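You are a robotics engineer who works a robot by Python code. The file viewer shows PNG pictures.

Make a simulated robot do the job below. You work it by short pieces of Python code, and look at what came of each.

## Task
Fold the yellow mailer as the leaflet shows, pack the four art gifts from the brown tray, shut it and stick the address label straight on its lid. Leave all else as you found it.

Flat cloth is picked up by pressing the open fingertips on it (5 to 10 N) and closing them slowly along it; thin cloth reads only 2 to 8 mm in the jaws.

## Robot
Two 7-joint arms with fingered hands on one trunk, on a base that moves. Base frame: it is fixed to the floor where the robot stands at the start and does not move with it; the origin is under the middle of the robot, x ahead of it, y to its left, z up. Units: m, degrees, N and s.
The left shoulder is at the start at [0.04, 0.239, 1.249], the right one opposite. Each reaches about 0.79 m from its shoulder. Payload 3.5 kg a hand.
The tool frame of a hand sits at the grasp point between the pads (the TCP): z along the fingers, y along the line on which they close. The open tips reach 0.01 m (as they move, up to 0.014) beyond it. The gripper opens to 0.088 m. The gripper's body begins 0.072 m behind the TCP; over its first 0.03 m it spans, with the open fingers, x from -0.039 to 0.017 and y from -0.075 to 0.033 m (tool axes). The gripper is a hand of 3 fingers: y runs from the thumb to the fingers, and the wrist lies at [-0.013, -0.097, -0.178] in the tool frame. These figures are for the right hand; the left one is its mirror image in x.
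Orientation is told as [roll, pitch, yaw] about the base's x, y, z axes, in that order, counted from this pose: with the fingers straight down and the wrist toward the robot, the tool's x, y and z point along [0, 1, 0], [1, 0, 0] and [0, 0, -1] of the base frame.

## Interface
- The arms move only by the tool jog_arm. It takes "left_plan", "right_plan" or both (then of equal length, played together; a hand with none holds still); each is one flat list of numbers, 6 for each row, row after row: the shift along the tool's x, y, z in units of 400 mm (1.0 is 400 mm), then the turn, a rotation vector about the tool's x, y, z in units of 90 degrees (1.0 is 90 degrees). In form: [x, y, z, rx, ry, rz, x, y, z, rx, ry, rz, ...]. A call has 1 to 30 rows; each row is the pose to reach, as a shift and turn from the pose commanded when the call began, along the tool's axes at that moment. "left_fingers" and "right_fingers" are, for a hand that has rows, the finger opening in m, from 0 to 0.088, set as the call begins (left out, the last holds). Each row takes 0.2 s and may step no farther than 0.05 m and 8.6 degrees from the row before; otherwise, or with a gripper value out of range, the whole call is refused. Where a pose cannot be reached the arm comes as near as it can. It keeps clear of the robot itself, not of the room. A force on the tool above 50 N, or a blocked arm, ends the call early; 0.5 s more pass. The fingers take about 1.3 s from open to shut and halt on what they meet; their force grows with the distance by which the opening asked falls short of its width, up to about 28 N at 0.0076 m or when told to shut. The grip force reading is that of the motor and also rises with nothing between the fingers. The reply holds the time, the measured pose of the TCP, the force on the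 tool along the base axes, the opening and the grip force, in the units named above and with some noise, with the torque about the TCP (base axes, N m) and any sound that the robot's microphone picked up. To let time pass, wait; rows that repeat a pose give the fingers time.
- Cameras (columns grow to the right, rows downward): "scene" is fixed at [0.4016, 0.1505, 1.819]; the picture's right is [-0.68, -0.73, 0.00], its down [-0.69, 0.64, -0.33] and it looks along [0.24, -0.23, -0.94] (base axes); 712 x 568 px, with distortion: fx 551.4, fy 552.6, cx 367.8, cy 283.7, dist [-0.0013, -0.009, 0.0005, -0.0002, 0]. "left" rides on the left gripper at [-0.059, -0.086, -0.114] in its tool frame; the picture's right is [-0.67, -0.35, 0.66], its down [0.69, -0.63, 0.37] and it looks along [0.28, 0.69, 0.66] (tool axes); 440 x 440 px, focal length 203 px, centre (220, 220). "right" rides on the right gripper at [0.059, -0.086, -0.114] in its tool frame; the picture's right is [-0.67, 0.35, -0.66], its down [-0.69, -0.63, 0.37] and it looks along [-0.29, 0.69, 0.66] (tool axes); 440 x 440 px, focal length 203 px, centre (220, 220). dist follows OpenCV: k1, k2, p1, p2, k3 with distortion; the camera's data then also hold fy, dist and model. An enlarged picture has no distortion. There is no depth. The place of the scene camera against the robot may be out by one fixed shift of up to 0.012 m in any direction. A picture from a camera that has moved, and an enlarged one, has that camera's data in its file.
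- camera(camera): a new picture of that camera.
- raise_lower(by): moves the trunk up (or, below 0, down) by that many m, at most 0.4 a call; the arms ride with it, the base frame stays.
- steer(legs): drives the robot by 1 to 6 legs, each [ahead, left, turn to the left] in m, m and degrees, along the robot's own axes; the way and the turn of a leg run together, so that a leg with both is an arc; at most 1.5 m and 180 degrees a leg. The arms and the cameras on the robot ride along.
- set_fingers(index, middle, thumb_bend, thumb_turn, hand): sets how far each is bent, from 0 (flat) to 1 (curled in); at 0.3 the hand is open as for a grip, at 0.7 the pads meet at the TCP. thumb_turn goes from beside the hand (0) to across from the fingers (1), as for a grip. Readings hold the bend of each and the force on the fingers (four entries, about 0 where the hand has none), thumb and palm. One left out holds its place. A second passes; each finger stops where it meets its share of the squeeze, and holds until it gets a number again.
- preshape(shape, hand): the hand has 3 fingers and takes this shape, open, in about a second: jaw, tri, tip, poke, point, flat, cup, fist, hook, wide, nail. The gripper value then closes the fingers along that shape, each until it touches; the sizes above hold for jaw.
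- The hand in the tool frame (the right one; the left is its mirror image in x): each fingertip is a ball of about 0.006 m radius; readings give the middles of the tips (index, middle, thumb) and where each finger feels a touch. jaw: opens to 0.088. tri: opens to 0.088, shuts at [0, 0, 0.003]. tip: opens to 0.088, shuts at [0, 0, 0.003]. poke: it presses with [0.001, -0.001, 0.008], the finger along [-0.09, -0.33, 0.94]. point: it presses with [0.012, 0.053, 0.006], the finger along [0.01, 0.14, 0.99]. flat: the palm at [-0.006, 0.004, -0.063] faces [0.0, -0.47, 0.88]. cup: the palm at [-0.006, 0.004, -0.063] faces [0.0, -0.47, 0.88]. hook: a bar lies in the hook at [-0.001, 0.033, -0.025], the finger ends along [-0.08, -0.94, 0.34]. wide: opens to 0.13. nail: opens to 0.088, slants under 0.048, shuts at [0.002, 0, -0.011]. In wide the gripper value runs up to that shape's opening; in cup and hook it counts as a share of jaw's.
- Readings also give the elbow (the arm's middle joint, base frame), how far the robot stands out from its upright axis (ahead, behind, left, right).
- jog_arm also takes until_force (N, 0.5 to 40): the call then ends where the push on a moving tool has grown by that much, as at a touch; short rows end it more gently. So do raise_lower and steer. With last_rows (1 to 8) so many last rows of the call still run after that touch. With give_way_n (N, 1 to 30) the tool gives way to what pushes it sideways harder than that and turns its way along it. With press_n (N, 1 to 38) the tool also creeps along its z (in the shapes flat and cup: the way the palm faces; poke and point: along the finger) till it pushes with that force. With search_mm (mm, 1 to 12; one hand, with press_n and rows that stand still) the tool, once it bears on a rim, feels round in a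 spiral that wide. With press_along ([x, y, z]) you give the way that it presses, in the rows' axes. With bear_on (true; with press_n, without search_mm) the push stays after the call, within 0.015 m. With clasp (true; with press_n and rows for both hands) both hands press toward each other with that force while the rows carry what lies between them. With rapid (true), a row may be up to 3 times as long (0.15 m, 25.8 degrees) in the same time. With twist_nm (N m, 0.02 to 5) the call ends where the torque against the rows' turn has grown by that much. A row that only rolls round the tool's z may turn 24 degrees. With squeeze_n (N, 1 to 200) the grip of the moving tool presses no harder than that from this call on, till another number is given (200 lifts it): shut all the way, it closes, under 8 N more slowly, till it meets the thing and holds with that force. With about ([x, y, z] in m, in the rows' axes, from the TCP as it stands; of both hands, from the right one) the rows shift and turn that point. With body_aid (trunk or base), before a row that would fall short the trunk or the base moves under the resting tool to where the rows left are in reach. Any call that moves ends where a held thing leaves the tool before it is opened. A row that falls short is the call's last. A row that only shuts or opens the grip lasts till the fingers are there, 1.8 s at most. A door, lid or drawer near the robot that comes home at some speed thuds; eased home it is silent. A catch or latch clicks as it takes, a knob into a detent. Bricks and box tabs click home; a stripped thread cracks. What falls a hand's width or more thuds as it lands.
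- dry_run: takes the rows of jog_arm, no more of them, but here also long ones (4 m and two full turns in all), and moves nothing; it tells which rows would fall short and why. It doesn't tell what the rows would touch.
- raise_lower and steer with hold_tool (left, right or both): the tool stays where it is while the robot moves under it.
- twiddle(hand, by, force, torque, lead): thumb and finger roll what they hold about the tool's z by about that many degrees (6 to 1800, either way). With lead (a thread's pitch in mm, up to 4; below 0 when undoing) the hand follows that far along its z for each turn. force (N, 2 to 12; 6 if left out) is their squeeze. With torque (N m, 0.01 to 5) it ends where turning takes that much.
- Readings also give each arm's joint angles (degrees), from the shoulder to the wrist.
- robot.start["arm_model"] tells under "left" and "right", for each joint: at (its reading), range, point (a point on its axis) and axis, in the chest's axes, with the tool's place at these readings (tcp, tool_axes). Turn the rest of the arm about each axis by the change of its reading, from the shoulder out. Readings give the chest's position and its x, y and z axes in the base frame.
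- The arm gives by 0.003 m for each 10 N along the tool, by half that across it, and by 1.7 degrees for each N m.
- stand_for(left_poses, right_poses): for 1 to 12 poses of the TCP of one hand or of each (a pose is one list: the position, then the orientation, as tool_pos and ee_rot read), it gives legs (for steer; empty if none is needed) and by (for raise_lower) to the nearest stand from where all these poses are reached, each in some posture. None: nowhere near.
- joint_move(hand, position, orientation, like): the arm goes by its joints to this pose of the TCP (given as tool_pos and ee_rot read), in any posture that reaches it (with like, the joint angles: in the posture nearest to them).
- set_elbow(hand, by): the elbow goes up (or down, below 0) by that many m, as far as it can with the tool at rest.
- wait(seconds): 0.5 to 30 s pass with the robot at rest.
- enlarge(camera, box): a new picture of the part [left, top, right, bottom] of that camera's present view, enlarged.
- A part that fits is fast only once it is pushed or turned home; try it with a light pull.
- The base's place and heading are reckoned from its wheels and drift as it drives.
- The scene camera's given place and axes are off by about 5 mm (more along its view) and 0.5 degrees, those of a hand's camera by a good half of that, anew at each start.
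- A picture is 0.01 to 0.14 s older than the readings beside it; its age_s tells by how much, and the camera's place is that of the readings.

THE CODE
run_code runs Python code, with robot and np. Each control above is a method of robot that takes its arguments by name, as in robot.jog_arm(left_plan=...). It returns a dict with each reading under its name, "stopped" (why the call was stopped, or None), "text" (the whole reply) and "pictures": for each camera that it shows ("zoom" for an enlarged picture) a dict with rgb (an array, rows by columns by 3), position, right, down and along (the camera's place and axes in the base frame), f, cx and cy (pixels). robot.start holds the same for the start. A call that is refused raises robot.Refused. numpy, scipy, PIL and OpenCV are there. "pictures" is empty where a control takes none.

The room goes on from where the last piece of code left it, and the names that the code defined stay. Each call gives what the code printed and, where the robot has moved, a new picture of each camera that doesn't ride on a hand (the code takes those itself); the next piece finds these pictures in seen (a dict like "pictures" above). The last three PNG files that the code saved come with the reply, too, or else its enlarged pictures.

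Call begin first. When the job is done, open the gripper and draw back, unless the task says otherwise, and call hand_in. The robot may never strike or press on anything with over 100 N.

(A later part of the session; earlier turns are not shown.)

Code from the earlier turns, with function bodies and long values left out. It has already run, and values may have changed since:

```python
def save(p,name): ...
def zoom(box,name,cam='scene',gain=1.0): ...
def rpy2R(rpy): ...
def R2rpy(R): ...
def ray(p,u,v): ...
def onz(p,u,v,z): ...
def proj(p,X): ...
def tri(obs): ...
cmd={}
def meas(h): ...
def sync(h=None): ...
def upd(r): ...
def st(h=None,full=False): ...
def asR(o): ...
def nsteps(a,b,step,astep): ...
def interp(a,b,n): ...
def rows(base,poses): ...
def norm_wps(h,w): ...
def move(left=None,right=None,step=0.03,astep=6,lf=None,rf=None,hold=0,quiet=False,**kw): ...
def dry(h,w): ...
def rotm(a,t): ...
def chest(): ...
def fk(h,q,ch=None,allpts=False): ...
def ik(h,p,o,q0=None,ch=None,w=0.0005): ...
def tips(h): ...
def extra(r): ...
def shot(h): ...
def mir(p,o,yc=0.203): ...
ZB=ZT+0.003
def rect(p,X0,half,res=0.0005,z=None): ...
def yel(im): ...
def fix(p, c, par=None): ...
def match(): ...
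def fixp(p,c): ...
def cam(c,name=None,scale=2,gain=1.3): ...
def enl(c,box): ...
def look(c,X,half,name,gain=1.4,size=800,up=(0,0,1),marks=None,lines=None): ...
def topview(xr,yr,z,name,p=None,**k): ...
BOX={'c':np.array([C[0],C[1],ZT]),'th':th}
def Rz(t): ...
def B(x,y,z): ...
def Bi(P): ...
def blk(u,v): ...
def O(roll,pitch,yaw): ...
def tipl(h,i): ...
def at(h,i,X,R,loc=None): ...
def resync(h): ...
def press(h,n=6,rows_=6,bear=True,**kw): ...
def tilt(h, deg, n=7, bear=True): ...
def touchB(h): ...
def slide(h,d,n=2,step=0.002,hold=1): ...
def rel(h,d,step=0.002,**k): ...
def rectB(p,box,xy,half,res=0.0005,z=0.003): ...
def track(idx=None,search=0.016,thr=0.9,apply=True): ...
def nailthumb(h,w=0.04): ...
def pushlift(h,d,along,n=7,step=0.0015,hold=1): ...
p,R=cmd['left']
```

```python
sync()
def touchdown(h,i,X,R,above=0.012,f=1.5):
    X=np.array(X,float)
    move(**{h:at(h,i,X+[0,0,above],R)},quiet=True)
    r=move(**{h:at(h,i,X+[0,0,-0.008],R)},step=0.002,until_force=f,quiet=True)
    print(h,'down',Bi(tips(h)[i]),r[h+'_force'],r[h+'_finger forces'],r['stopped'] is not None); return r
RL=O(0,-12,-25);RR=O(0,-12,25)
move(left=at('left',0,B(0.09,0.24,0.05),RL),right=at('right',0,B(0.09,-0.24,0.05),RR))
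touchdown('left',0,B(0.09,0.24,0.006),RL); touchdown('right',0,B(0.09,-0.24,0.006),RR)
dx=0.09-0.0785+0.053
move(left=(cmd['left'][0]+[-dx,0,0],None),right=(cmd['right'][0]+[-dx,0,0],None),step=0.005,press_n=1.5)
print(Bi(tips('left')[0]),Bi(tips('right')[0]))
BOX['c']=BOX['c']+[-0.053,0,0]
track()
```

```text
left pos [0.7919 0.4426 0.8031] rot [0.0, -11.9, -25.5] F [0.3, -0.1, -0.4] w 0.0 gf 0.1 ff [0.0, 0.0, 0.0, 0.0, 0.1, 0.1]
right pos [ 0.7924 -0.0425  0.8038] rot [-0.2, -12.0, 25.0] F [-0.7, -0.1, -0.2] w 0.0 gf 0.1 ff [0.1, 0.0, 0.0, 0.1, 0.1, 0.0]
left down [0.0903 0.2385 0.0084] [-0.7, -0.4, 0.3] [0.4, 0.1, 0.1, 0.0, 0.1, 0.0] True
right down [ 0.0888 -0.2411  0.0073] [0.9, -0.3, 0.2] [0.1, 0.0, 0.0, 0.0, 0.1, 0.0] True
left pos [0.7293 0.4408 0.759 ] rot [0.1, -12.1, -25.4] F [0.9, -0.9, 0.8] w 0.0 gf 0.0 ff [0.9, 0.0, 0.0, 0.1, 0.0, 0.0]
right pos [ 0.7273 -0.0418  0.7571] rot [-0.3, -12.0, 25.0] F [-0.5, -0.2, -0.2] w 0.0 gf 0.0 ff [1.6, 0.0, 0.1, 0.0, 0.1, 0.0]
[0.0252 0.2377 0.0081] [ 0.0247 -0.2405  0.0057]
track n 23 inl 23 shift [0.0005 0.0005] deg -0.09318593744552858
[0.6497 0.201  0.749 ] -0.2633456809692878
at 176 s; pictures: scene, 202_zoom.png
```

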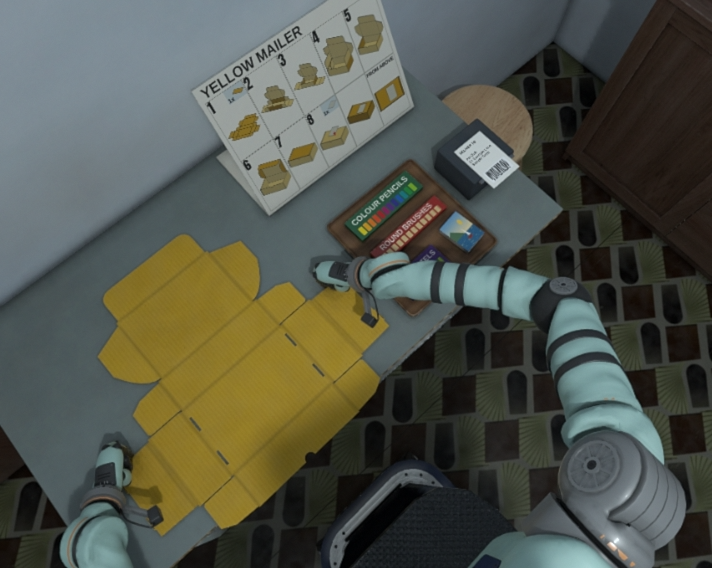

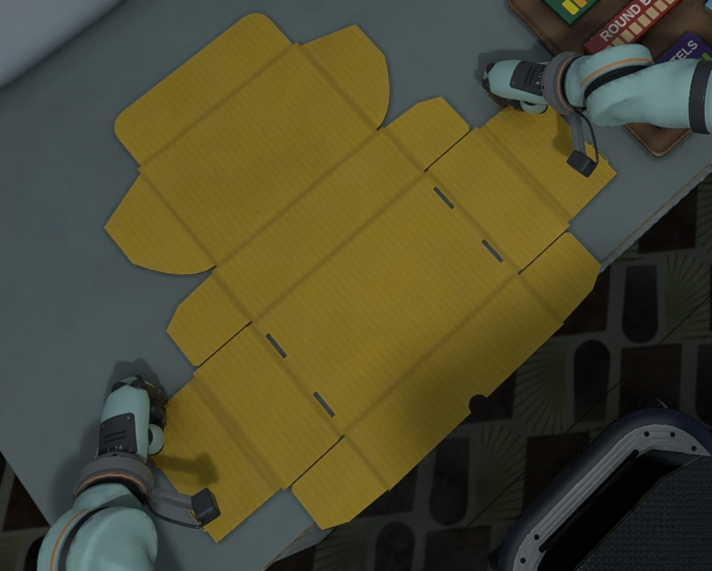

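```python
move(left=(cmd['left'][0]+[0.008,0,0.06],None),right=(cmd['right'][0]+[0.008,0,0.06],None),quiet=True); sync()
upd(robot.preshape(shape='jaw',hand='left'))
nailthumb('right')
def hold(h,x,y,yaw,n=8,zt=0.003,above=0.05,pitch=-1.5):
    R=O(0,pitch,yaw)
    move(**{h:(B(x,y,zt+0.009+above),R)},quiet=True); sync(h)
    move(**{h:(B(x,y,zt+0.009+0.008),R)},quiet=True)
    move(**{h:(B(x,y,zt-0.002),R)},step=0.002,until_force=2.5,quiet=True)
    press(h,n); print([Bi(t) for t in tips(h)])
hold('left',0.098,0.062,-90)
Rf=O(0,-22,10)
print(ik('right',*at('right',2,B(-0.175,-0.05,-0.012),Rf)))
move(right=at('right',2,B(-0.175,-0.07,0.06),Rf)); sync('right')
move(right=at('right',2,B(-0.175,-0.05,-0.011),Rf),step=0.015)
st('right',True)
v=look('right',B(-0.15,-0.05,0.0),0.06,'a.png',marks=tips('right'),gain=1.6)
```

```text
[[0.0095, 0.0749, -0.0162], [-0.0072, 0.0555, -0.0042], [-0.0001, -0.027, -0.0111]] [0.07, 0.28, 0.38, 1.0]
!! off left 0.041 0.2
!! off left 0.0489 0.2
['left hand out of reach, approached as far as the arm can: row 2 (row 2: the arm is stretched; short by 0.0 m and 0.0 degrees)']
left pos [0.7453 0.2638 0.7989] rot [0.0, -1.3, -90.4] F [0.7, 0.3, 0.4] w 0.0827 gf 0.0 ff [0.0, 0.0, 0.1, 0.1, 0.1, 0.0]
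[array([0.0899, 0.0145, 0.0498]), array([0.1046, 0.0131, 0.0474]), array([0.0953, 0.1133, 0.0479])]
(array([ 12.2052,  26.0466, -64.8434, 109.3976, -19.0283, -74.4841,  95.9286]), np.float64(2.7486331678881137e-07), np.float64(4.492711241178965e-05))
right pos [0.5031 0.1367 0.81  ] rot [0.0, -22.0, 9.8] F [-0.3, 0.3, 0.0] w 0.094 gf 0.0 ff [0.0, 0.0, 0.0, 0.1, 0.0, 0.0]
right pos [0.5034 0.1557 0.7383] rot [-0.1, -22.0, 9.8] F [-0.4, -0.7, 0.4] w 0.094 gf 0.1 ff [0.1, 0.0, 0.0, 0.1, 0.1, 0.0]
right pos [0.5034 0.1557 0.7383] rot [-0.1, -22.0, 9.8] F [-0.4, -0.7, 0.4] w 0.094 gf 0.1 ff [0.1, 0.0, 0.0, 0.1, 0.1, 0.0]
    joints [1.8, 19.5, -53.9, 109.5, -24.4, -64.2, 80.2] elbow [0.1879, -0.1186, 0.89] tips [[0.0103, 0.081, -0.0207], [-0.0094, 0.0893, -0.0156], [-0.0001, -0.027, -0.0111]]
at 192 s; pictures: scene, a.png
```

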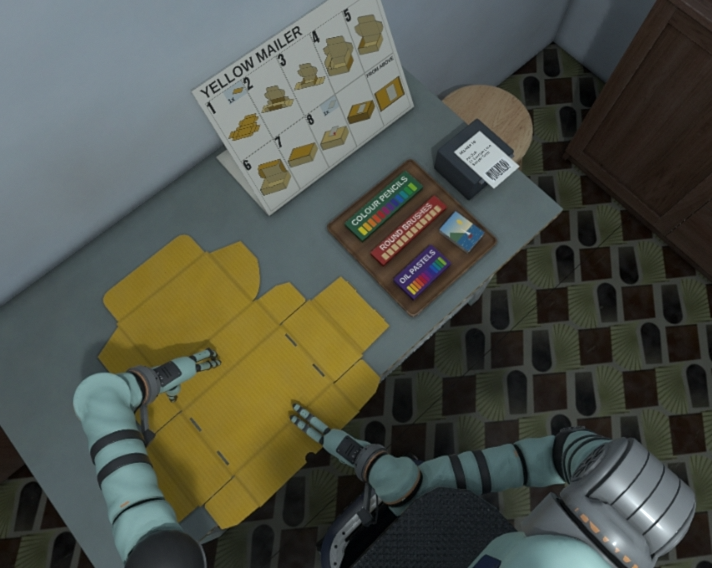

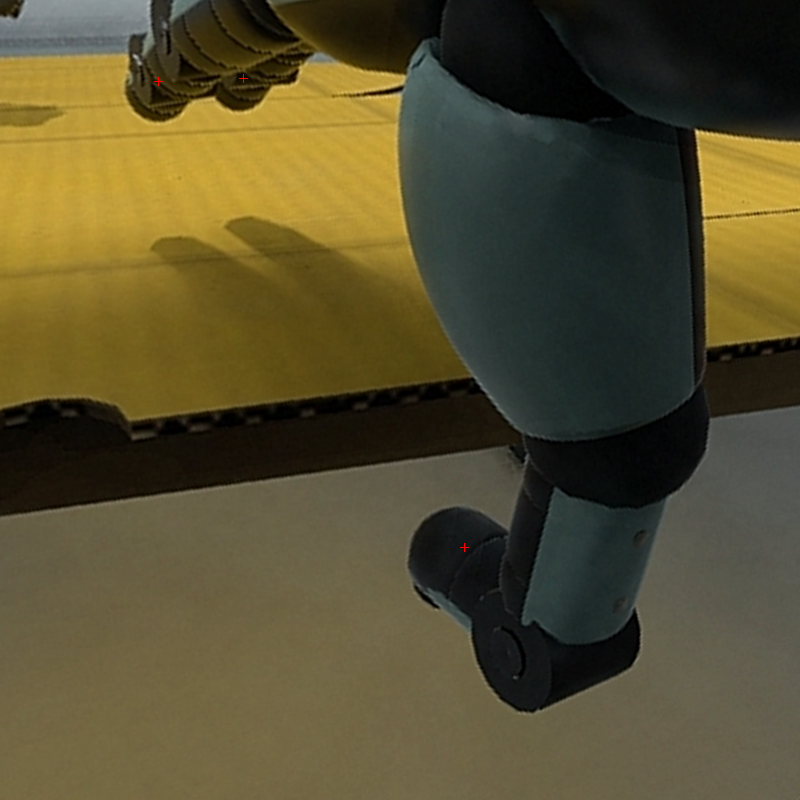

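```python
_move=move
def move(*a,**k):
    r=_move(*a,**k)
    if k.get('quiet'):
        for l in extra(r):
            if 'as much as was asked' not in l: print('  >>',l)
    return r
move(right=at('right',2,B(-0.17,-0.06,0.04),Rf),quiet=True)
r=upd(robot.raise_lower(by=-0.09,hold_tool='both')); sync(); print(extra(r)); st(full=True); print(r['chest position'],r['chest axes'],r['stands out'])
hold('left',0.098,0.062,-80,above=0.03)
```

```text
['left hand out of reach, approached as far as the arm can: row 1']
left pos [0.7431 0.2636 0.7982] rot [-0.1, -1.3, -90.3] F [-0.7, 0.5, 0.2] w 0.0827 gf 0.0 ff [0.0, 0.0, 0.0, 0.0, 0.1, 0.1]
    joints [71.8, 7.8, -22.2, 10.5, 98.7, -83.0, -69.2] elbow [0.4899, 0.3971, 1.0852] tips [[-0.0053, 0.0488, 0.0012], [0.0094, 0.0501, 0.0036], [-0.0001, -0.0501, 0.0009]]
right pos [0.5081 0.1448 0.7885] rot [0.0, -21.8, 9.9] F [0.1, -0.4, -0.4] w 0.094 gf 0.1 ff [0.1, 0.0, 0.0, 0.1, 0.0, 0.0]
    joints [2.1, 21.0, -51.4, 120.1, -15.1, -71.8, 74.0] elbow [0.1891, -0.1285, 0.895] tips [[0.0103, 0.081, -0.0207], [-0.0094, 0.0893, -0.0156], [-0.0001, -0.027, -0.0111]]
[0.1521, 0.1982, 1.1846] [[0.9947, -0.0029, -0.1025], [0.003, 1.0, 0.0003], [0.1025, -0.0006, 0.9947]] [0.658, 0.263, 0.305, 0.397]
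  >> left hand out of reach, approached as far as the arm can: row 7 (row 7: the arm is stretched; short by 0.004 m and 0.0 degrees)
['left hand out of reach, approached as far as the arm can: row 2 (row 2: the arm is stretched; short by 0.0 m and 0.0 degrees)']
left pos [0.7456 0.2633 0.7599] rot [0.1, -1.8, -80.1] F [1.2, 0.3, 5.4] w 0.0859 gf 0.1 ff [0.1, 2.9, 0.1, 0.1, 2.7, 0.1]
[array([0.099 , 0.0138, 0.0112]), array([0.1141, 0.0154, 0.0094]), array([0.0867, 0.112 , 0.0084])]
at 199 s; pictures: scene
```

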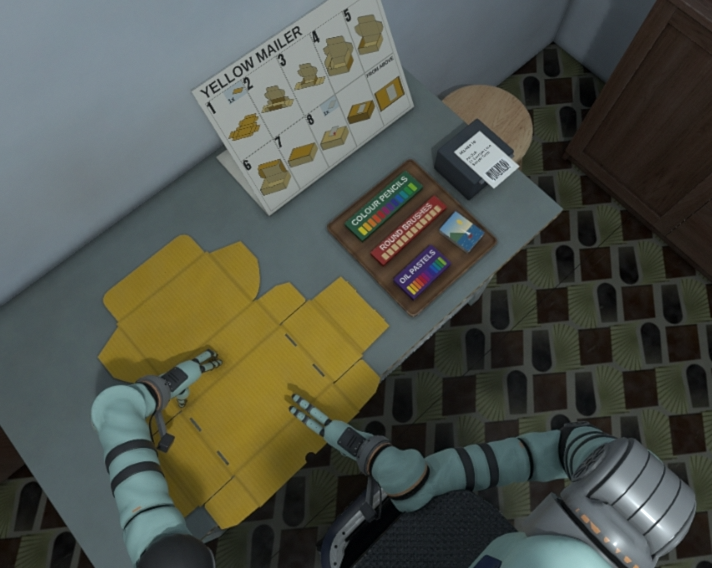

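```python
move(left=[(B(0.09,0.062,0.04),None),(B(0.04,0.08,0.08),None)]); sync()
r=upd(robot.raise_lower(by=-0.09,hold_tool='both')); sync(); print(extra(r)); st(full=True); print(r['chest position'],r['chest axes'],r['stands out'])
if r['chest position'][2]<1.13:
    hold('left',0.098,0.062,-88,above=0.03); st('left',True); track()
```

```text
left pos [0.6902 0.2804 0.8277] rot [0.1, -1.8, -80.1] F [-0.1, 1.4, -0.6] w 0.0879 gf 0.0 ff [0.1, 0.0, 0.1, 0.0, 0.0, 0.0]
[]
left pos [0.6906 0.28   0.8288] rot [0.2, -1.8, -80.1] F [0.4, -0.8, -0.2] w 0.0879 gf 0.1 ff [0.0, 0.0, 0.0, 0.0, 0.0, 0.0]
    joints [60.9, 42.6, -40.9, 91.3, 106.4, -80.9, -10.3] elbow [0.4757, 0.5759, 0.9603] tips [[-0.0053, 0.0488, 0.0012], [0.0089, 0.05, 0.0032], [-0.0001, -0.0501, 0.0009]]
right pos [0.5073 0.146  0.7908] rot [-0.2, -22.1, 9.9] F [-0.3, 0.1, -0.9] w 0.094 gf 0.0 ff [0.0, 0.0, 0.0, 0.1, 0.0, 0.1]
    joints [3.8, 15.1, -48.9, 139.6, -7.0, -90.6, 63.6] elbow [0.1987, -0.0966, 0.7887] tips [[0.0103, 0.081, -0.0207], [-0.0094, 0.0893, -0.0156], [-0.0001, -0.027, -0.0111]]
[0.1863, 0.2, 1.0928] [[0.9777, -0.0029, -0.2099], [0.003, 1.0, -0.0003], [0.2099, -0.0003, 0.9777]] [0.586, 0.263, 0.456, 0.374]
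[]
left pos [0.7478 0.263  0.7602] rot [0.0, -1.6, -88.5] F [-0.2, 3.1, 8.8] w 0.0802 gf 0.0 ff [0.0, 3.6, 0.1, 0.0, 5.4, 0.0]
[array([0.094 , 0.0135, 0.0114]), array([0.108 , 0.0115, 0.0095]), array([0.0964, 0.1114, 0.0091])]
left pos [0.7478 0.263  0.7602] rot [0.0, -1.6, -88.5] F [-0.2, 3.1, 8.8] w 0.0802 gf 0.0 ff [0.0, 3.6, 0.1, 0.0, 5.4, 0.0]
    joints [66.1, 27.6, -40.7, 58.5, 110.0, -83.4, -37.7] elbow [0.5007, 0.5002, 0.9488] tips [[-0.0053, 0.0488, 0.0012], [0.0086, 0.0512, 0.0031], [0.0001, -0.049, 0.0007]]
track n 21 inl 21 shift [-0.0007 -0.    ] deg 0.08302654121789806
[0.6491 0.201  0.749 ] -0.18031913975138972
at 208 s; pictures: scene, 232_zoom.png
```

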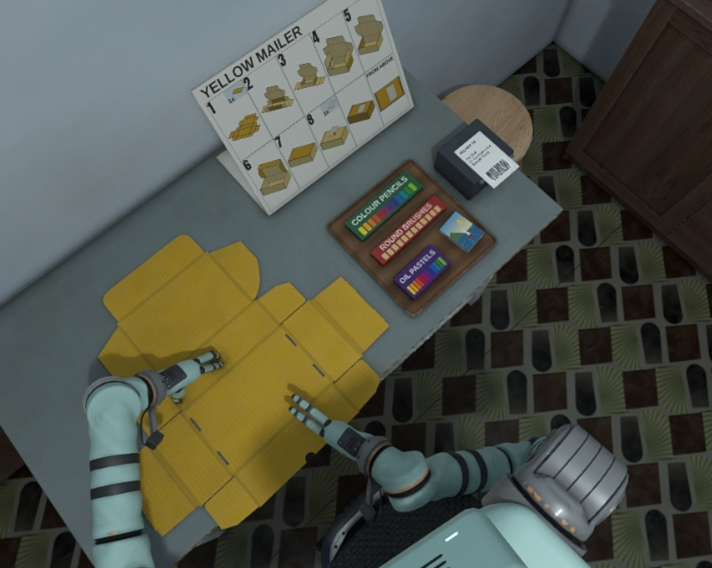

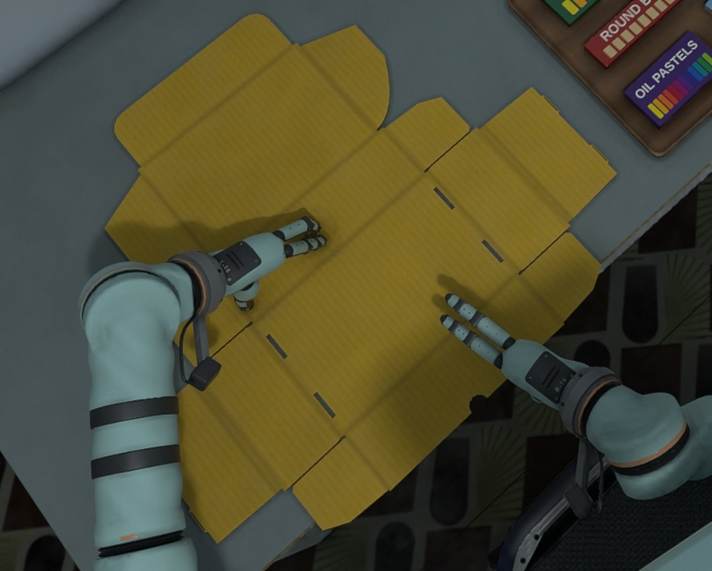

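```python
def chk(h,W,q=None,verbose=True):
    out=[]
    for p,R in W:
        q,e,ea=ik(h,p,R,q0=q); out.append((q,e,ea))
        if verbose: print(np.round(p,3),np.round(q),round(e,4),round(ea,1))
    return out
def arcB(a,r=0.218,off=0.005,y=-0.05):
    a=np.radians(a); return B(0.078-r*np.cos(a)-off*np.sin(a),y,0.002+r*np.sin(a)-off*np.cos(a))
for pitch in(-22,-10):
    Rf=O(0,pitch,10)
    chk('right',[at('right',2,B(-0.17,-0.05,-0.011),Rf)]+[at('right',2,arcB(a),Rf) for a in(0,15,30,45,55)])
```

```text
[0.508 0.157 0.738] [  4.  18. -51. 130. -14. -80.  70.] 0.0 0.0
[0.538 0.156 0.746] [  8.  17. -47. 128.  -8. -82.  68.] 0.0 0.0
[0.544 0.156 0.802] [ 11.  11. -44. 135.  -0. -93.  62.] 0.0 0.0
[0.564 0.156 0.855] [  17.    3.  -37.  138.    9. -105.   57.] 0.0 0.0
[0.598 0.156 0.901] [  25.   -4.  -28.  136.   17. -115.   53.] 0.0 0.0
[0.627 0.156 0.927] [  33.   -8.  -22.  132.   21. -118.   51.] 0.0 0.0
[0.507 0.156 0.732] [  5.  11. -45. 130.   3. -94.  62.] 0.0 0.0
[0.537 0.156 0.74 ] [  9.   9. -40. 127.   8. -95.  61.] 0.0 0.0
[0.543 0.156 0.796] [  13.    3.  -37.  133.   15. -110.   59.] 0.0 0.0
[0.564 0.156 0.849] [  20.   -5.  -30.  135.   23. -124.   58.] 0.0 0.0
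[0.597 0.156 0.895] [  30.  -14.  -21.  132.   28. -133.   55.] 0.0 0.0
[0.626 0.156 0.92 ] [  38.  -16.  -14.  127.   30. -136.   54.] 0.0 0.0
at 208 s; pictures: none, as the robot has not moved
```

```python
Rf=O(0,-20,5)
move(right=[at('right',2,B(-0.172,-0.05,0.03),Rf),at('right',2,B(-0.172,-0.05,-0.011),Rf)],step=0.015,quiet=True); sync('right')
move(right=at('right',2,B(-0.141,-0.05,-0.011),Rf),step=0.005,until_force=3)
for a in (0,5,10,20,30):
    r=move(right=at('right',2,arcB(a),Rf),step=0.01,hold=2,quiet=True)
    print(a,Bi(tips('right')[2]),r['right_force'],r['right_finger forces'][4],touchB('right'),r['left_force'])
v=look('right',B(-0.10,0.0,0.08),0.14,'a.png',gain=1.6)
p=cam('left','b.png')
```

```text
right pos [0.5374 0.154  0.7378] rot [-0.1, -19.7, 4.7] F [-0.6, -0.2, 0.1] w 0.094 gf 0.0 ff [0.0, 0.0, 0.1, 0.0, 0.1, 0.1]
0 [-0.1417 -0.0491 -0.0028] [-0.4, 0.6, -1.1] 1.2 [None, None, array([-0.1537, -0.0535,  0.0054])] [0.7, -1.0, 8.1]
5 [-0.139  -0.0521  0.016 ] [-1.5, -0.6, -0.5] 1.4 [None, None, array([-0.1503, -0.0564,  0.0242])] [0.9, 1.6, 7.9]
10 [-0.1366 -0.0507  0.0358] [0.6, -0.1, -1.2] 1.4 [None, None, array([-0.1355, -0.0509,  0.0415])] [1.1, 1.6, 8.4]
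20 [-0.1275 -0.0505  0.0722] [1.6, 0.0, -1.5] 1.6 [None, None, array([-0.1261, -0.05  ,  0.0768])] [0.7, 0.6, 8.6]
30 [-0.1116 -0.0512  0.1064] [0.3, 0.5, -1.3] 1.6 [None, None, array([-0.1101, -0.0508,  0.1109])] [0.8, 2.3, 8.1]
at 219 s; pictures: scene, a.png, b.png
```

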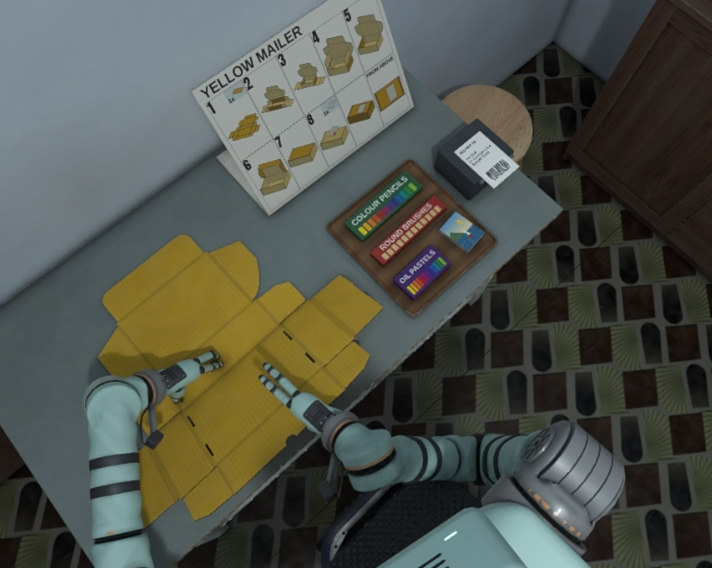

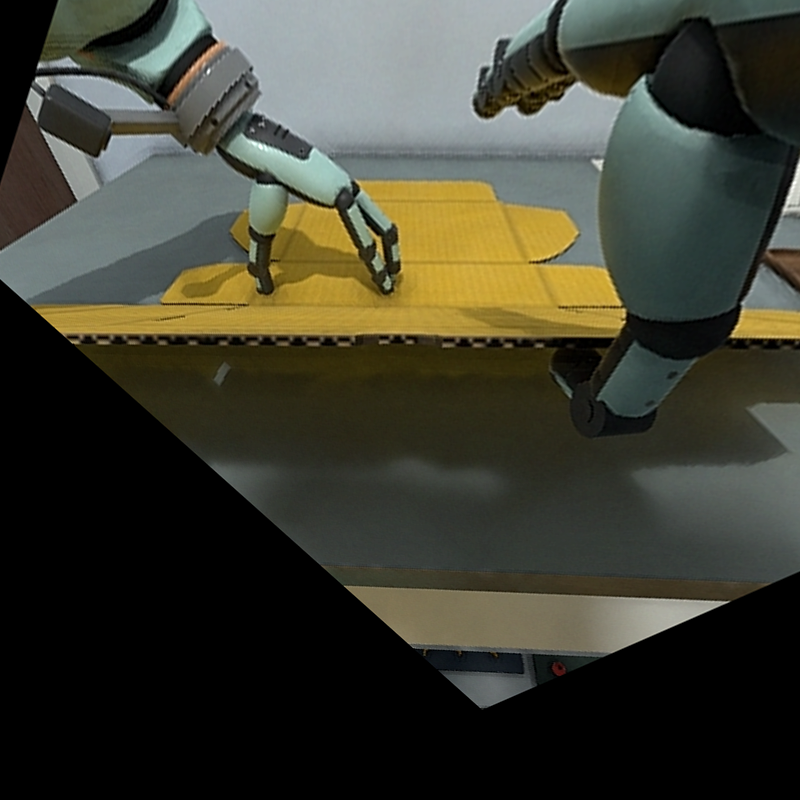

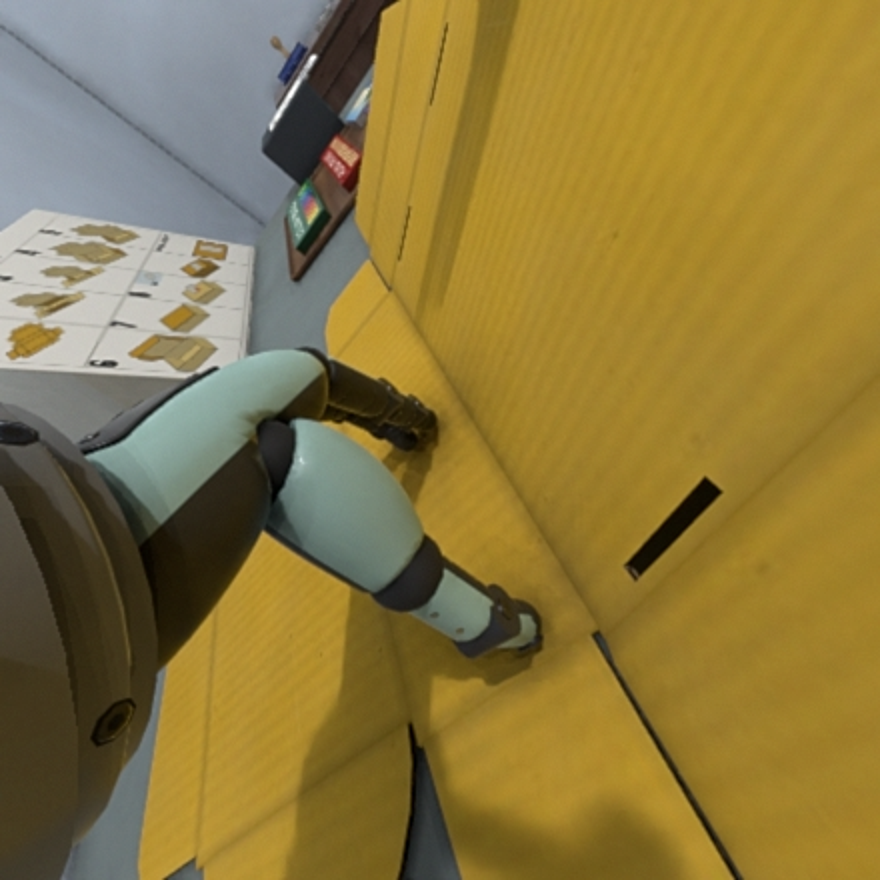

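```python
for a in (40,50,47,44,40,35,30):
    r=move(right=at('right',2,arcB(a),Rf),step=0.01,hold=2,quiet=True)
    print(a,Bi(tips('right')[2]),r['right_force'],r['right_finger forces'][4],touchB('right'),r['left_force'])
    if r['right_finger forces'][4]<0.15: break
v=look('right',B(-0.05,0.0,0.10),0.14,'a.png',gain=1.6)
```

```text
40 [-0.0908 -0.0513  0.1382] [-0.9, 0.2, -2.3] 1.5 [None, None, array([-0.0888, -0.0518,  0.1421])] [1.2, 0.6, 9.3]
50 [-0.0661 -0.052   0.1657] [-0.5, 1.1, -1.8] 1.3 [None, None, array([-0.0604, -0.0518,  0.1699])] [0.6, 0.3, 8.7]
47 [-0.0714 -0.0491  0.1579] [-0.5, 0.1, -0.4] 1.1 [None, None, array([-0.0665, -0.0494,  0.1616])] [0.5, 1.3, 7.8]
44 [-0.0806 -0.051   0.1495] [0.1, -0.1, 0.1] 0.8 [None, None, array([-0.0768, -0.0507,  0.1535])] [0.5, 1.6, 8.4]
40 [-0.0929 -0.051   0.1385] [0.3, -0.1, -0.7] 0.7 [None, None, array([-0.088 , -0.0512,  0.1425])] [0.2, 0.7, 7.4]
35 [-0.1028 -0.0499  0.1245] [-0.6, -0.1, -0.3] 0.6 [None, None, array([-0.0988, -0.0504,  0.1301])] [0.2, 2.3, 7.6]
30 [-0.1127 -0.0505  0.1077] [-1.1, -0.9, -0.1] 0.4 [None, None, array([-0.1094, -0.0506,  0.1127])] [0.3, 1.7, 8.3]
at 229 s; pictures: scene, a.png
```

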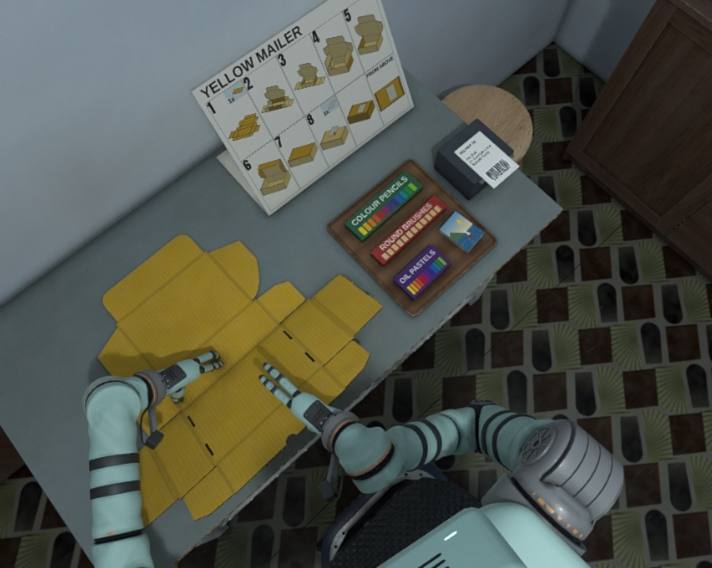

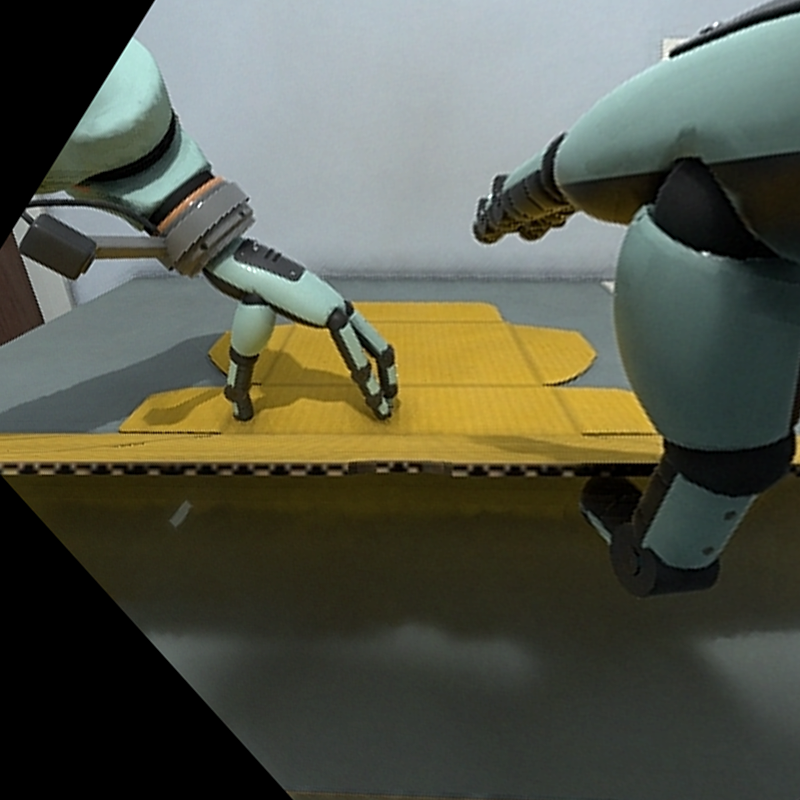

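```python
for a in (25,20,15,10,5):
    r=move(right=at('right',2,arcB(a),Rf),step=0.01,hold=2,quiet=True)
    print(a,Bi(tips('right')[2]),r['right_force'],r['right_finger forces'][4],touchB('right'),r['left_force'])
    if r['right_finger forces'][4]<0.15: break
v=look('right',B(-0.1,0.0,0.06),0.14,'a.png',gain=1.6)
```

```text
25 [-0.1211 -0.05    0.0898] [0.8, 0.6, 0.6] 0.2 None [-0.1, 2.5, 7.9]
20 [-0.1279 -0.0508  0.073 ] [-0.2, -1.1, 0.5] 0.0 None [0.1, 2.3, 7.3]
at 233 s; pictures: scene, a.png
```

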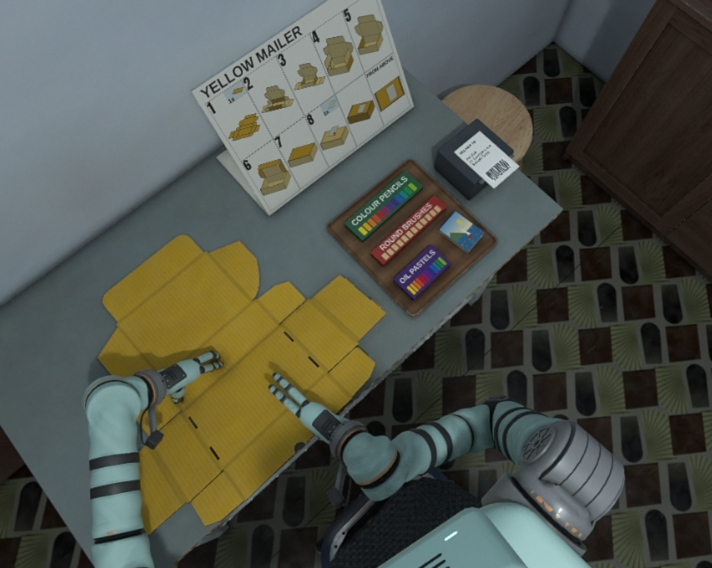

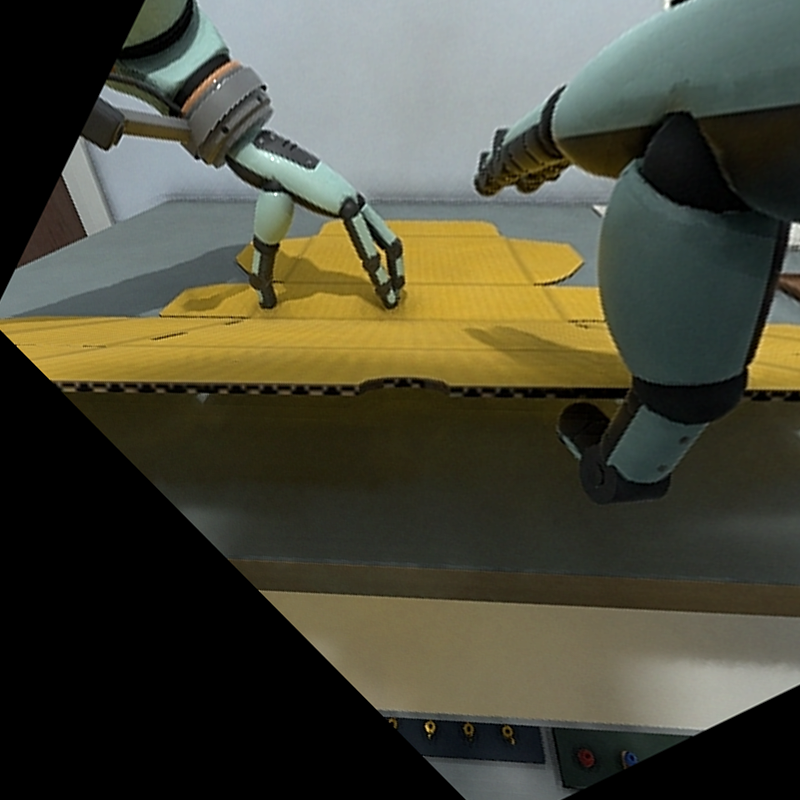

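```python
move(right=[at('right',2,B(-0.16,-0.05,0.04),Rf),at('right',2,B(-0.172,-0.05,-0.011),Rf)],step=0.02,quiet=True)
move(left=(B(0.09,0.062,0.07),None),step=0.008)
sync()
v=look('right',B(0.0,0.0,0.03),0.16,'a.png',gain=1.6)
```

```text
left pos [0.7382 0.2628 0.8159] rot [0.0, -1.5, -88.4] F [0.2, -0.5, -0.7] w 0.0858 gf 0.1 ff [0.0, 0.0, 0.0, 0.0, 0.0, 0.0]
at 239 s; pictures: scene, a.png
```

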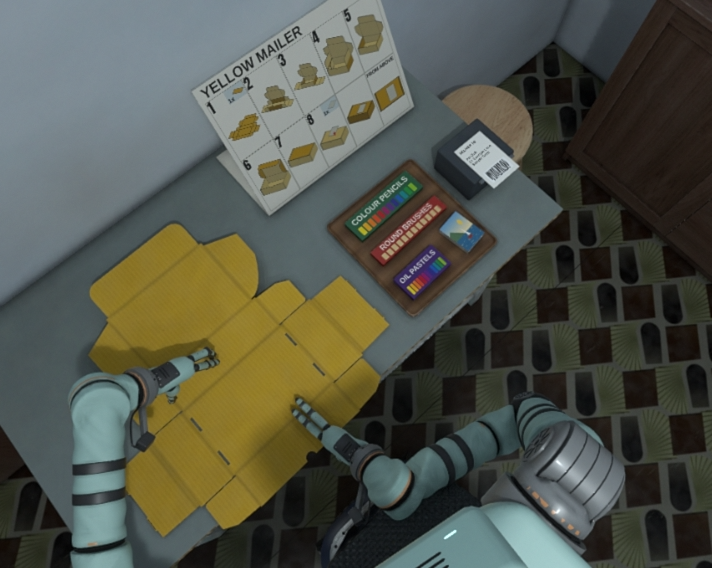

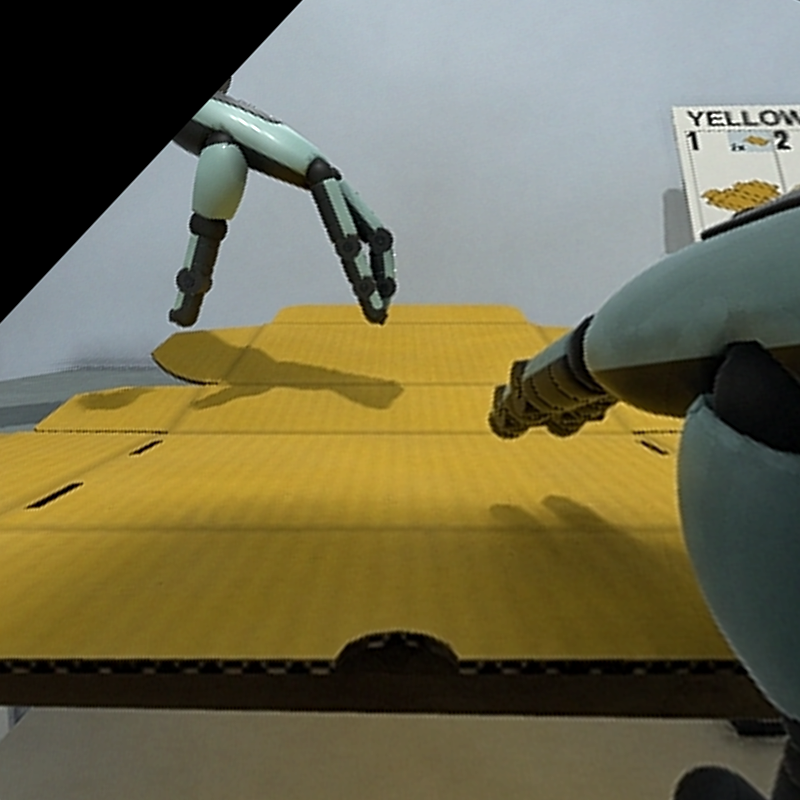

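```python
hold('left',-0.010,0.04,-90,n=15,above=0.03)
track(idx=range(15))
def arcF(a,r=0.062,off=0.0065,y=-0.05):
    a=np.radians(a); return B(-0.078-r*np.cos(a)-off*np.sin(a),y,0.003+r*np.sin(a)-off*np.cos(a))
Rf=O(0,-15,0)
move(right=at('right',2,B(-0.165,-0.05,-0.011),Rf),quiet=True); sync('right')
move(right=at('right',2,B(-0.141,-0.05,-0.011),Rf),step=0.005,until_force=3,quiet=True)
def sweep(h,i,fn,angles,R,prev=None,fmax=12):
    for a in angles:
        aa=[a] if prev is None else list(np.linspace(prev,a,int(np.ceil(abs(a-prev)/5))+1)[1:])
        r=move(**{h:[at(h,i,fn(x),R(x) if callable(R) else R,loc=TL[h]) for x in aa]},step=0.01,hold=2,quiet=True); prev=a
        o='left' if h=='right' else 'right'
        print(a,Bi(tips(h)[i]),r[h+'_force'],r[h+'_finger forces'],touchB(h)[i] if touchB(h) else None,r[o+'_force'])
        if np.linalg.norm(r[h+'_force'])>fmax or r['stopped']: print('halt'); return False
    return True
TL={'right':tipl('right',2)}
sweep('right',2,arcF,(0,15,30,60,90),Rf)
v=look('left',B(-0.05,-0.08,0.04),0.10,'a.png',gain=1.4)
```

```text
[]
left pos [0.6387 0.2413 0.7592] rot [0.4, -2.1, -90.0] F [-0.7, 2.9, 17.4] w 0.0821 gf 0.2 ff [0.1, 11.9, 0.1, 0.0, 5.2, 0.1]
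[array([-0.0156, -0.0085,  0.0108]), array([-0.0013, -0.0098,  0.0084]), array([-0.0107,  0.0918,  0.0073])]
track n 11 inl 11 shift [-0.0002 -0.001 ] deg 0.36976447366334164
[0.6489 0.1999 0.749 ] 0.18944533391195192
0 [-0.1407 -0.0504 -0.0035] [-1.3, -0.1, 0.3] [0.1, 0.0, 0.0, 0.0, 2.4, 0.0] [-0.1524 -0.0544  0.0087] [1.0, 2.5, 14.5]
15 [-0.1391 -0.0506  0.0122] [-0.4, 0.8, -4.0] [0.0, 0.0, 0.0, 0.1, 3.9, 0.0] [-0.1399 -0.0504  0.0157] [0.9, 0.5, 14.8]
30 [-0.1352 -0.0531  0.026 ] [-0.4, -1.1, -5.9] [0.0, 0.1, 0.1, 0.0, 5.5, 0.1] [-0.1336 -0.0529  0.0298] [0.3, 1.4, 14.3]
60 [-0.1159 -0.0505  0.0525] [-2.6, -0.1, -5.5] [0.0, 0.0, 0.0, 0.0, 4.4, 0.0] [-0.1131 -0.051   0.0552] [0.6, 1.3, 13.1]
90 [-0.0866 -0.0517  0.0635] [-3.2, -0.1, -2.8] [0.0, 0.0, 0.0, 0.1, 3.9, 0.0] [-0.0819 -0.0512  0.0625] [1.0, 0.3, 14.3]
at 253 s; pictures: scene, a.png
```

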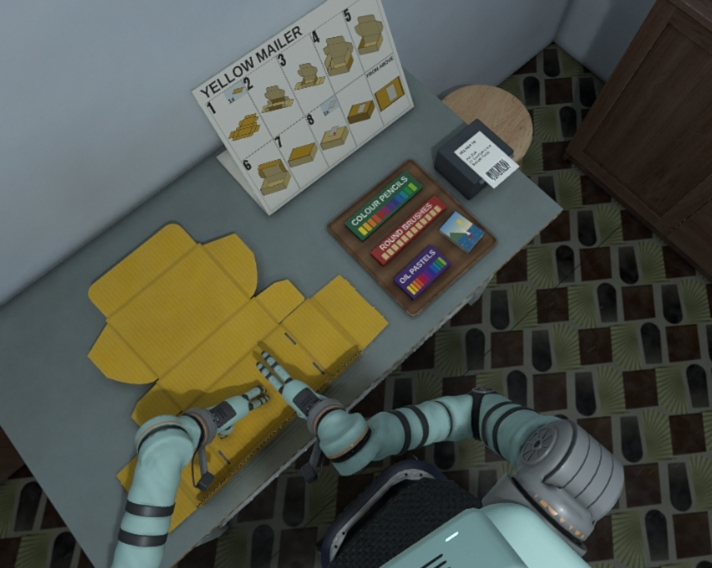

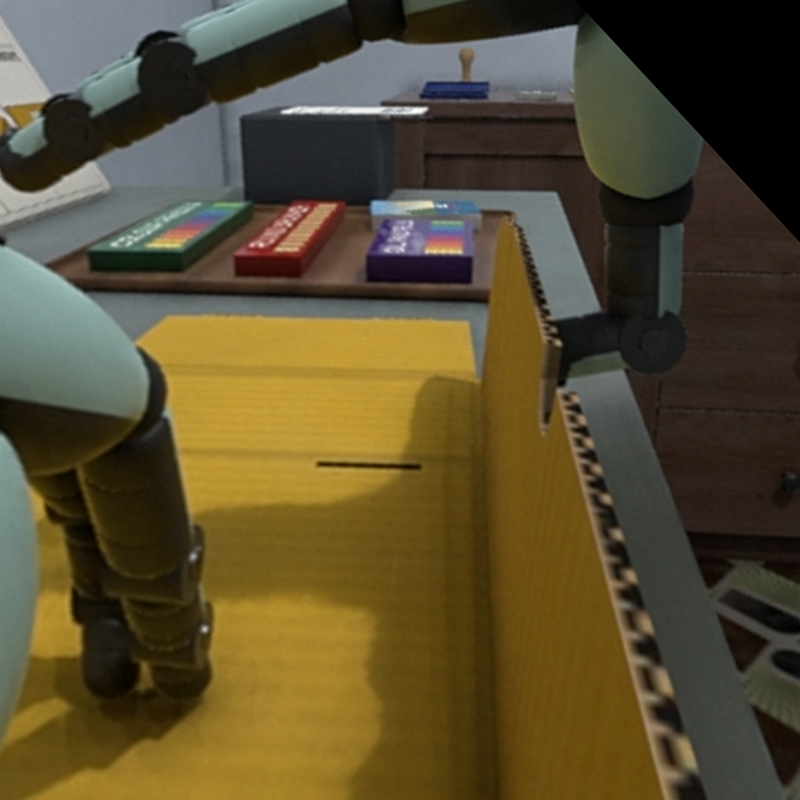

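```python
sweep('right',2,arcF,(102,112,104,98,93,88,83,78),Rf,prev=90)
v=look('left',B(-0.05,-0.08,0.04),0.10,'a.png',gain=1.4)
```

```text
102 [-0.0739 -0.0514  0.0643] [-3.1, 0.4, -1.2] [0.0, 0.0, 0.0, 0.1, 3.7, 0.0] [-0.0689 -0.0533  0.0586] [1.9, 0.0, 13.9]
112 [-0.0631 -0.0517  0.0632] [-3.9, 0.0, 0.4] [0.0, 0.1, 0.0, 0.0, 4.0, 0.0] [-0.0572 -0.0548  0.0581] [3.5, 2.0, 13.0]
104 [-0.0692 -0.0515  0.0654] [-2.0, 0.4, 0.1] [0.0, 0.0, 0.0, 0.0, 2.3, 0.0] [-0.0639 -0.0525  0.0596] [2.2, 2.5, 13.7]
98 [-0.0759 -0.0504  0.0669] [-0.9, 0.9, -0.1] [0.1, 0.0, 0.1, 0.0, 1.9, 0.0] [-0.0697 -0.0529  0.062 ] [1.3, 0.2, 14.0]
93 [-0.082  -0.0511  0.066 ] [-1.6, -0.6, 0.2] [0.1, 0.0, 0.0, 0.0, 1.9, 0.0] [-0.0754 -0.0512  0.0634] [1.4, 1.5, 14.9]
88 [-0.0875 -0.0512  0.0652] [-0.8, -0.1, 1.0] [0.0, 0.0, 0.0, 0.0, 1.6, 0.0] [-0.0808 -0.0506  0.0655] [1.8, 0.0, 13.5]
83 [-0.091  -0.0515  0.0632] [-1.8, 0.2, 1.1] [0.0, 0.0, 0.0, 0.0, 0.8, 0.1] [-0.0863 -0.0508  0.065 ] [1.8, 0.6, 14.2]
78 [-0.0974 -0.0514  0.0629] [-1.0, 0.0, -0.6] [0.0, 0.0, 0.1, 0.0, 0.4, 0.0] [-0.0923 -0.0516  0.0646] [2.0, 0.9, 14.6]
at 262 s; pictures: scene, a.png
```

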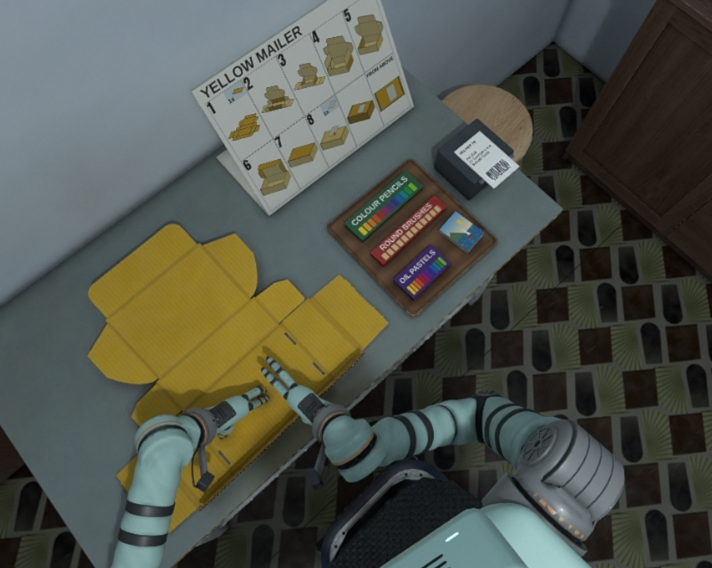

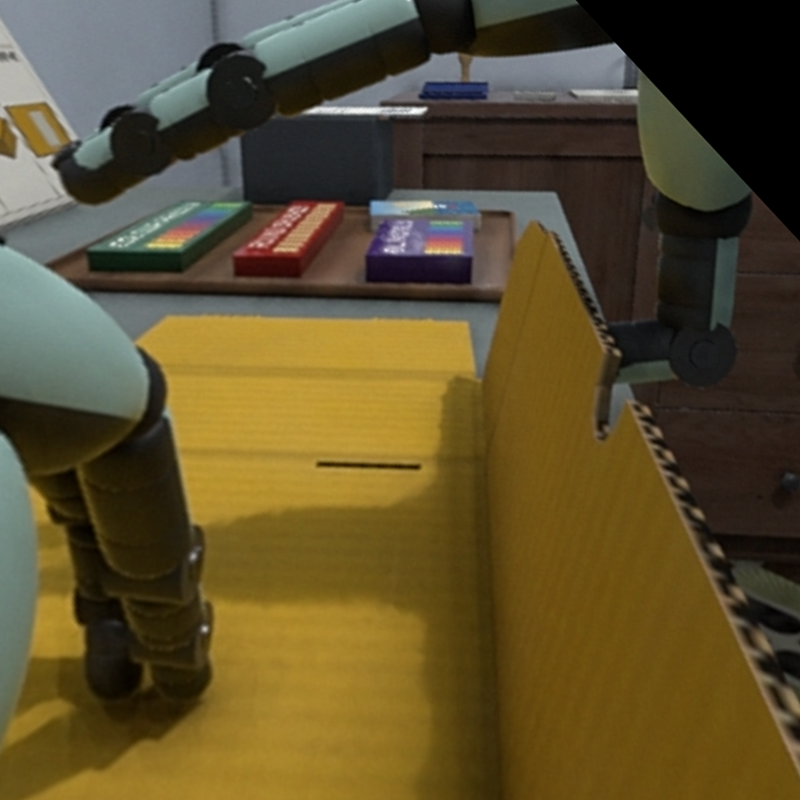

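```python
sweep('right',2,arcF,(65,),Rf,prev=78)
rel('left',[0,0,0.012],step=0.006); sync('left')
hold('left',0.025,0.04,-90,n=13,above=0.01,pitch=-2.0)
track(idx=[0,1,4,5,9,10,11,12,21,22])
sweep('right',2,arcF,(100,115,128),Rf,prev=65)
upd(robot.wait(seconds=2)); st()
sweep('right',2,arcF,(100,95,90,86,82,70),Rf,prev=128)
v=look('left',B(-0.05,-0.08,0.04),0.10,'a.png',gain=1.4)
```

```text
65 [-0.1088 -0.0514  0.0573] [-0.4, -0.7, -0.1] [0.0, 0.0, 0.0, 0.0, 0.1, 0.0] None [1.3, 1.0, 14.6]
!! off left 0.0054 0.8
[array([-0.0162, -0.0076,  0.0168]), array([-0.0015, -0.0077,  0.0151]), array([-0.0115,  0.0905,  0.0146])] [-0.5, -0.3, 0.5] [0.0, 0.0, 0.0, 0.0, 0.1, 0.1] None []
[]
left pos [0.6741 0.2394 0.7606] rot [0.2, -1.8, -89.5] F [0.5, 1.9, 14.0] w 0.0804 gf 0.0 ff [0.1, 5.9, 0.0, 0.0, 8.0, 0.0]
[array([ 0.0203, -0.0095,  0.0119]), array([ 0.0348, -0.0113,  0.0104]), array([0.0251, 0.0903, 0.0099])]
track n 6 inl 6 shift [ 0.0007 -0.0007] deg 0.5724378697791641
[0.6496 0.1992 0.749 ] 0.7618832036911161
100 [-0.0768 -0.0502  0.0653] [-1.8, 0.0, -0.7] [0.0, 0.0, 0.0, 0.1, 2.0, 0.1] [-0.0714 -0.0532  0.0608] [0.4, 0.9, 12.5]
115 [-0.0598 -0.0498  0.0618] [-2.9, -1.5, -0.4] [0.0, 0.0, 0.0, 0.1, 3.5, 0.0] [-0.0537 -0.0531  0.0561] [1.2, 1.4, 12.8]
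128 [-0.0477 -0.0501  0.0564] [-5.0, -0.1, 1.6] [0.0, 0.0, 0.0, 0.1, 4.6, 0.0] [-0.0429 -0.0533  0.05  ] [1.2, 1.0, 13.2]
left pos [0.6742 0.2397 0.7601] rot [0.2, -2.0, -89.7] F [0.0, 2.5, 13.4] w 0.0799 gf 0.0 ff [0.0, 6.0, 0.0, 0.0, 7.3, 0.1]
right pos [0.6343 0.1486 0.8024] rot [0.0, -15.2, 0.4] F [-3.4, -0.2, 1.3] w 0.0962 gf 2.1 ff [0.1, 0.0, 0.1, 0.0, 3.8, 0.0]
100 [-0.0726 -0.0517  0.065 ] [-0.5, -0.7, -0.1] [0.1, 0.1, 0.0, 0.1, 0.4, 0.1] [-0.0667 -0.0532  0.0601] [1.4, 2.8, 13.6]
95 [-0.0772 -0.0519  0.0653] [-0.7, 0.0, 0.0] [0.0, 0.0, 0.0, 0.0, 0.5, 0.0] [-0.0699 -0.0516  0.0648] [0.6, 3.2, 14.4]
90 [-0.0817 -0.0513  0.0658] [0.1, -0.5, 0.0] [0.0, 0.0, 0.0, 0.1, 0.0, 0.0] None [1.8, 2.4, 12.6]
86 [-0.0873 -0.0522  0.0635] [-0.2, 0.5, -0.6] [0.1, 0.0, 0.0, 0.0, 0.1, 0.0] None [1.4, 2.2, 12.9]
82 [-0.0917 -0.0514  0.0627] [-0.4, -0.1, 0.0] [0.0, 0.1, 0.0, 0.0, 0.0, 0.0] None [2.0, 2.4, 12.4]
70 [-0.103  -0.05    0.0577] [0.5, 1.3, 0.2] [0.0, 0.0, 0.0, 0.1, 0.0, 0.1] None [1.3, 1.5, 12.3]
at 285 s; pictures: scene, a.png
```

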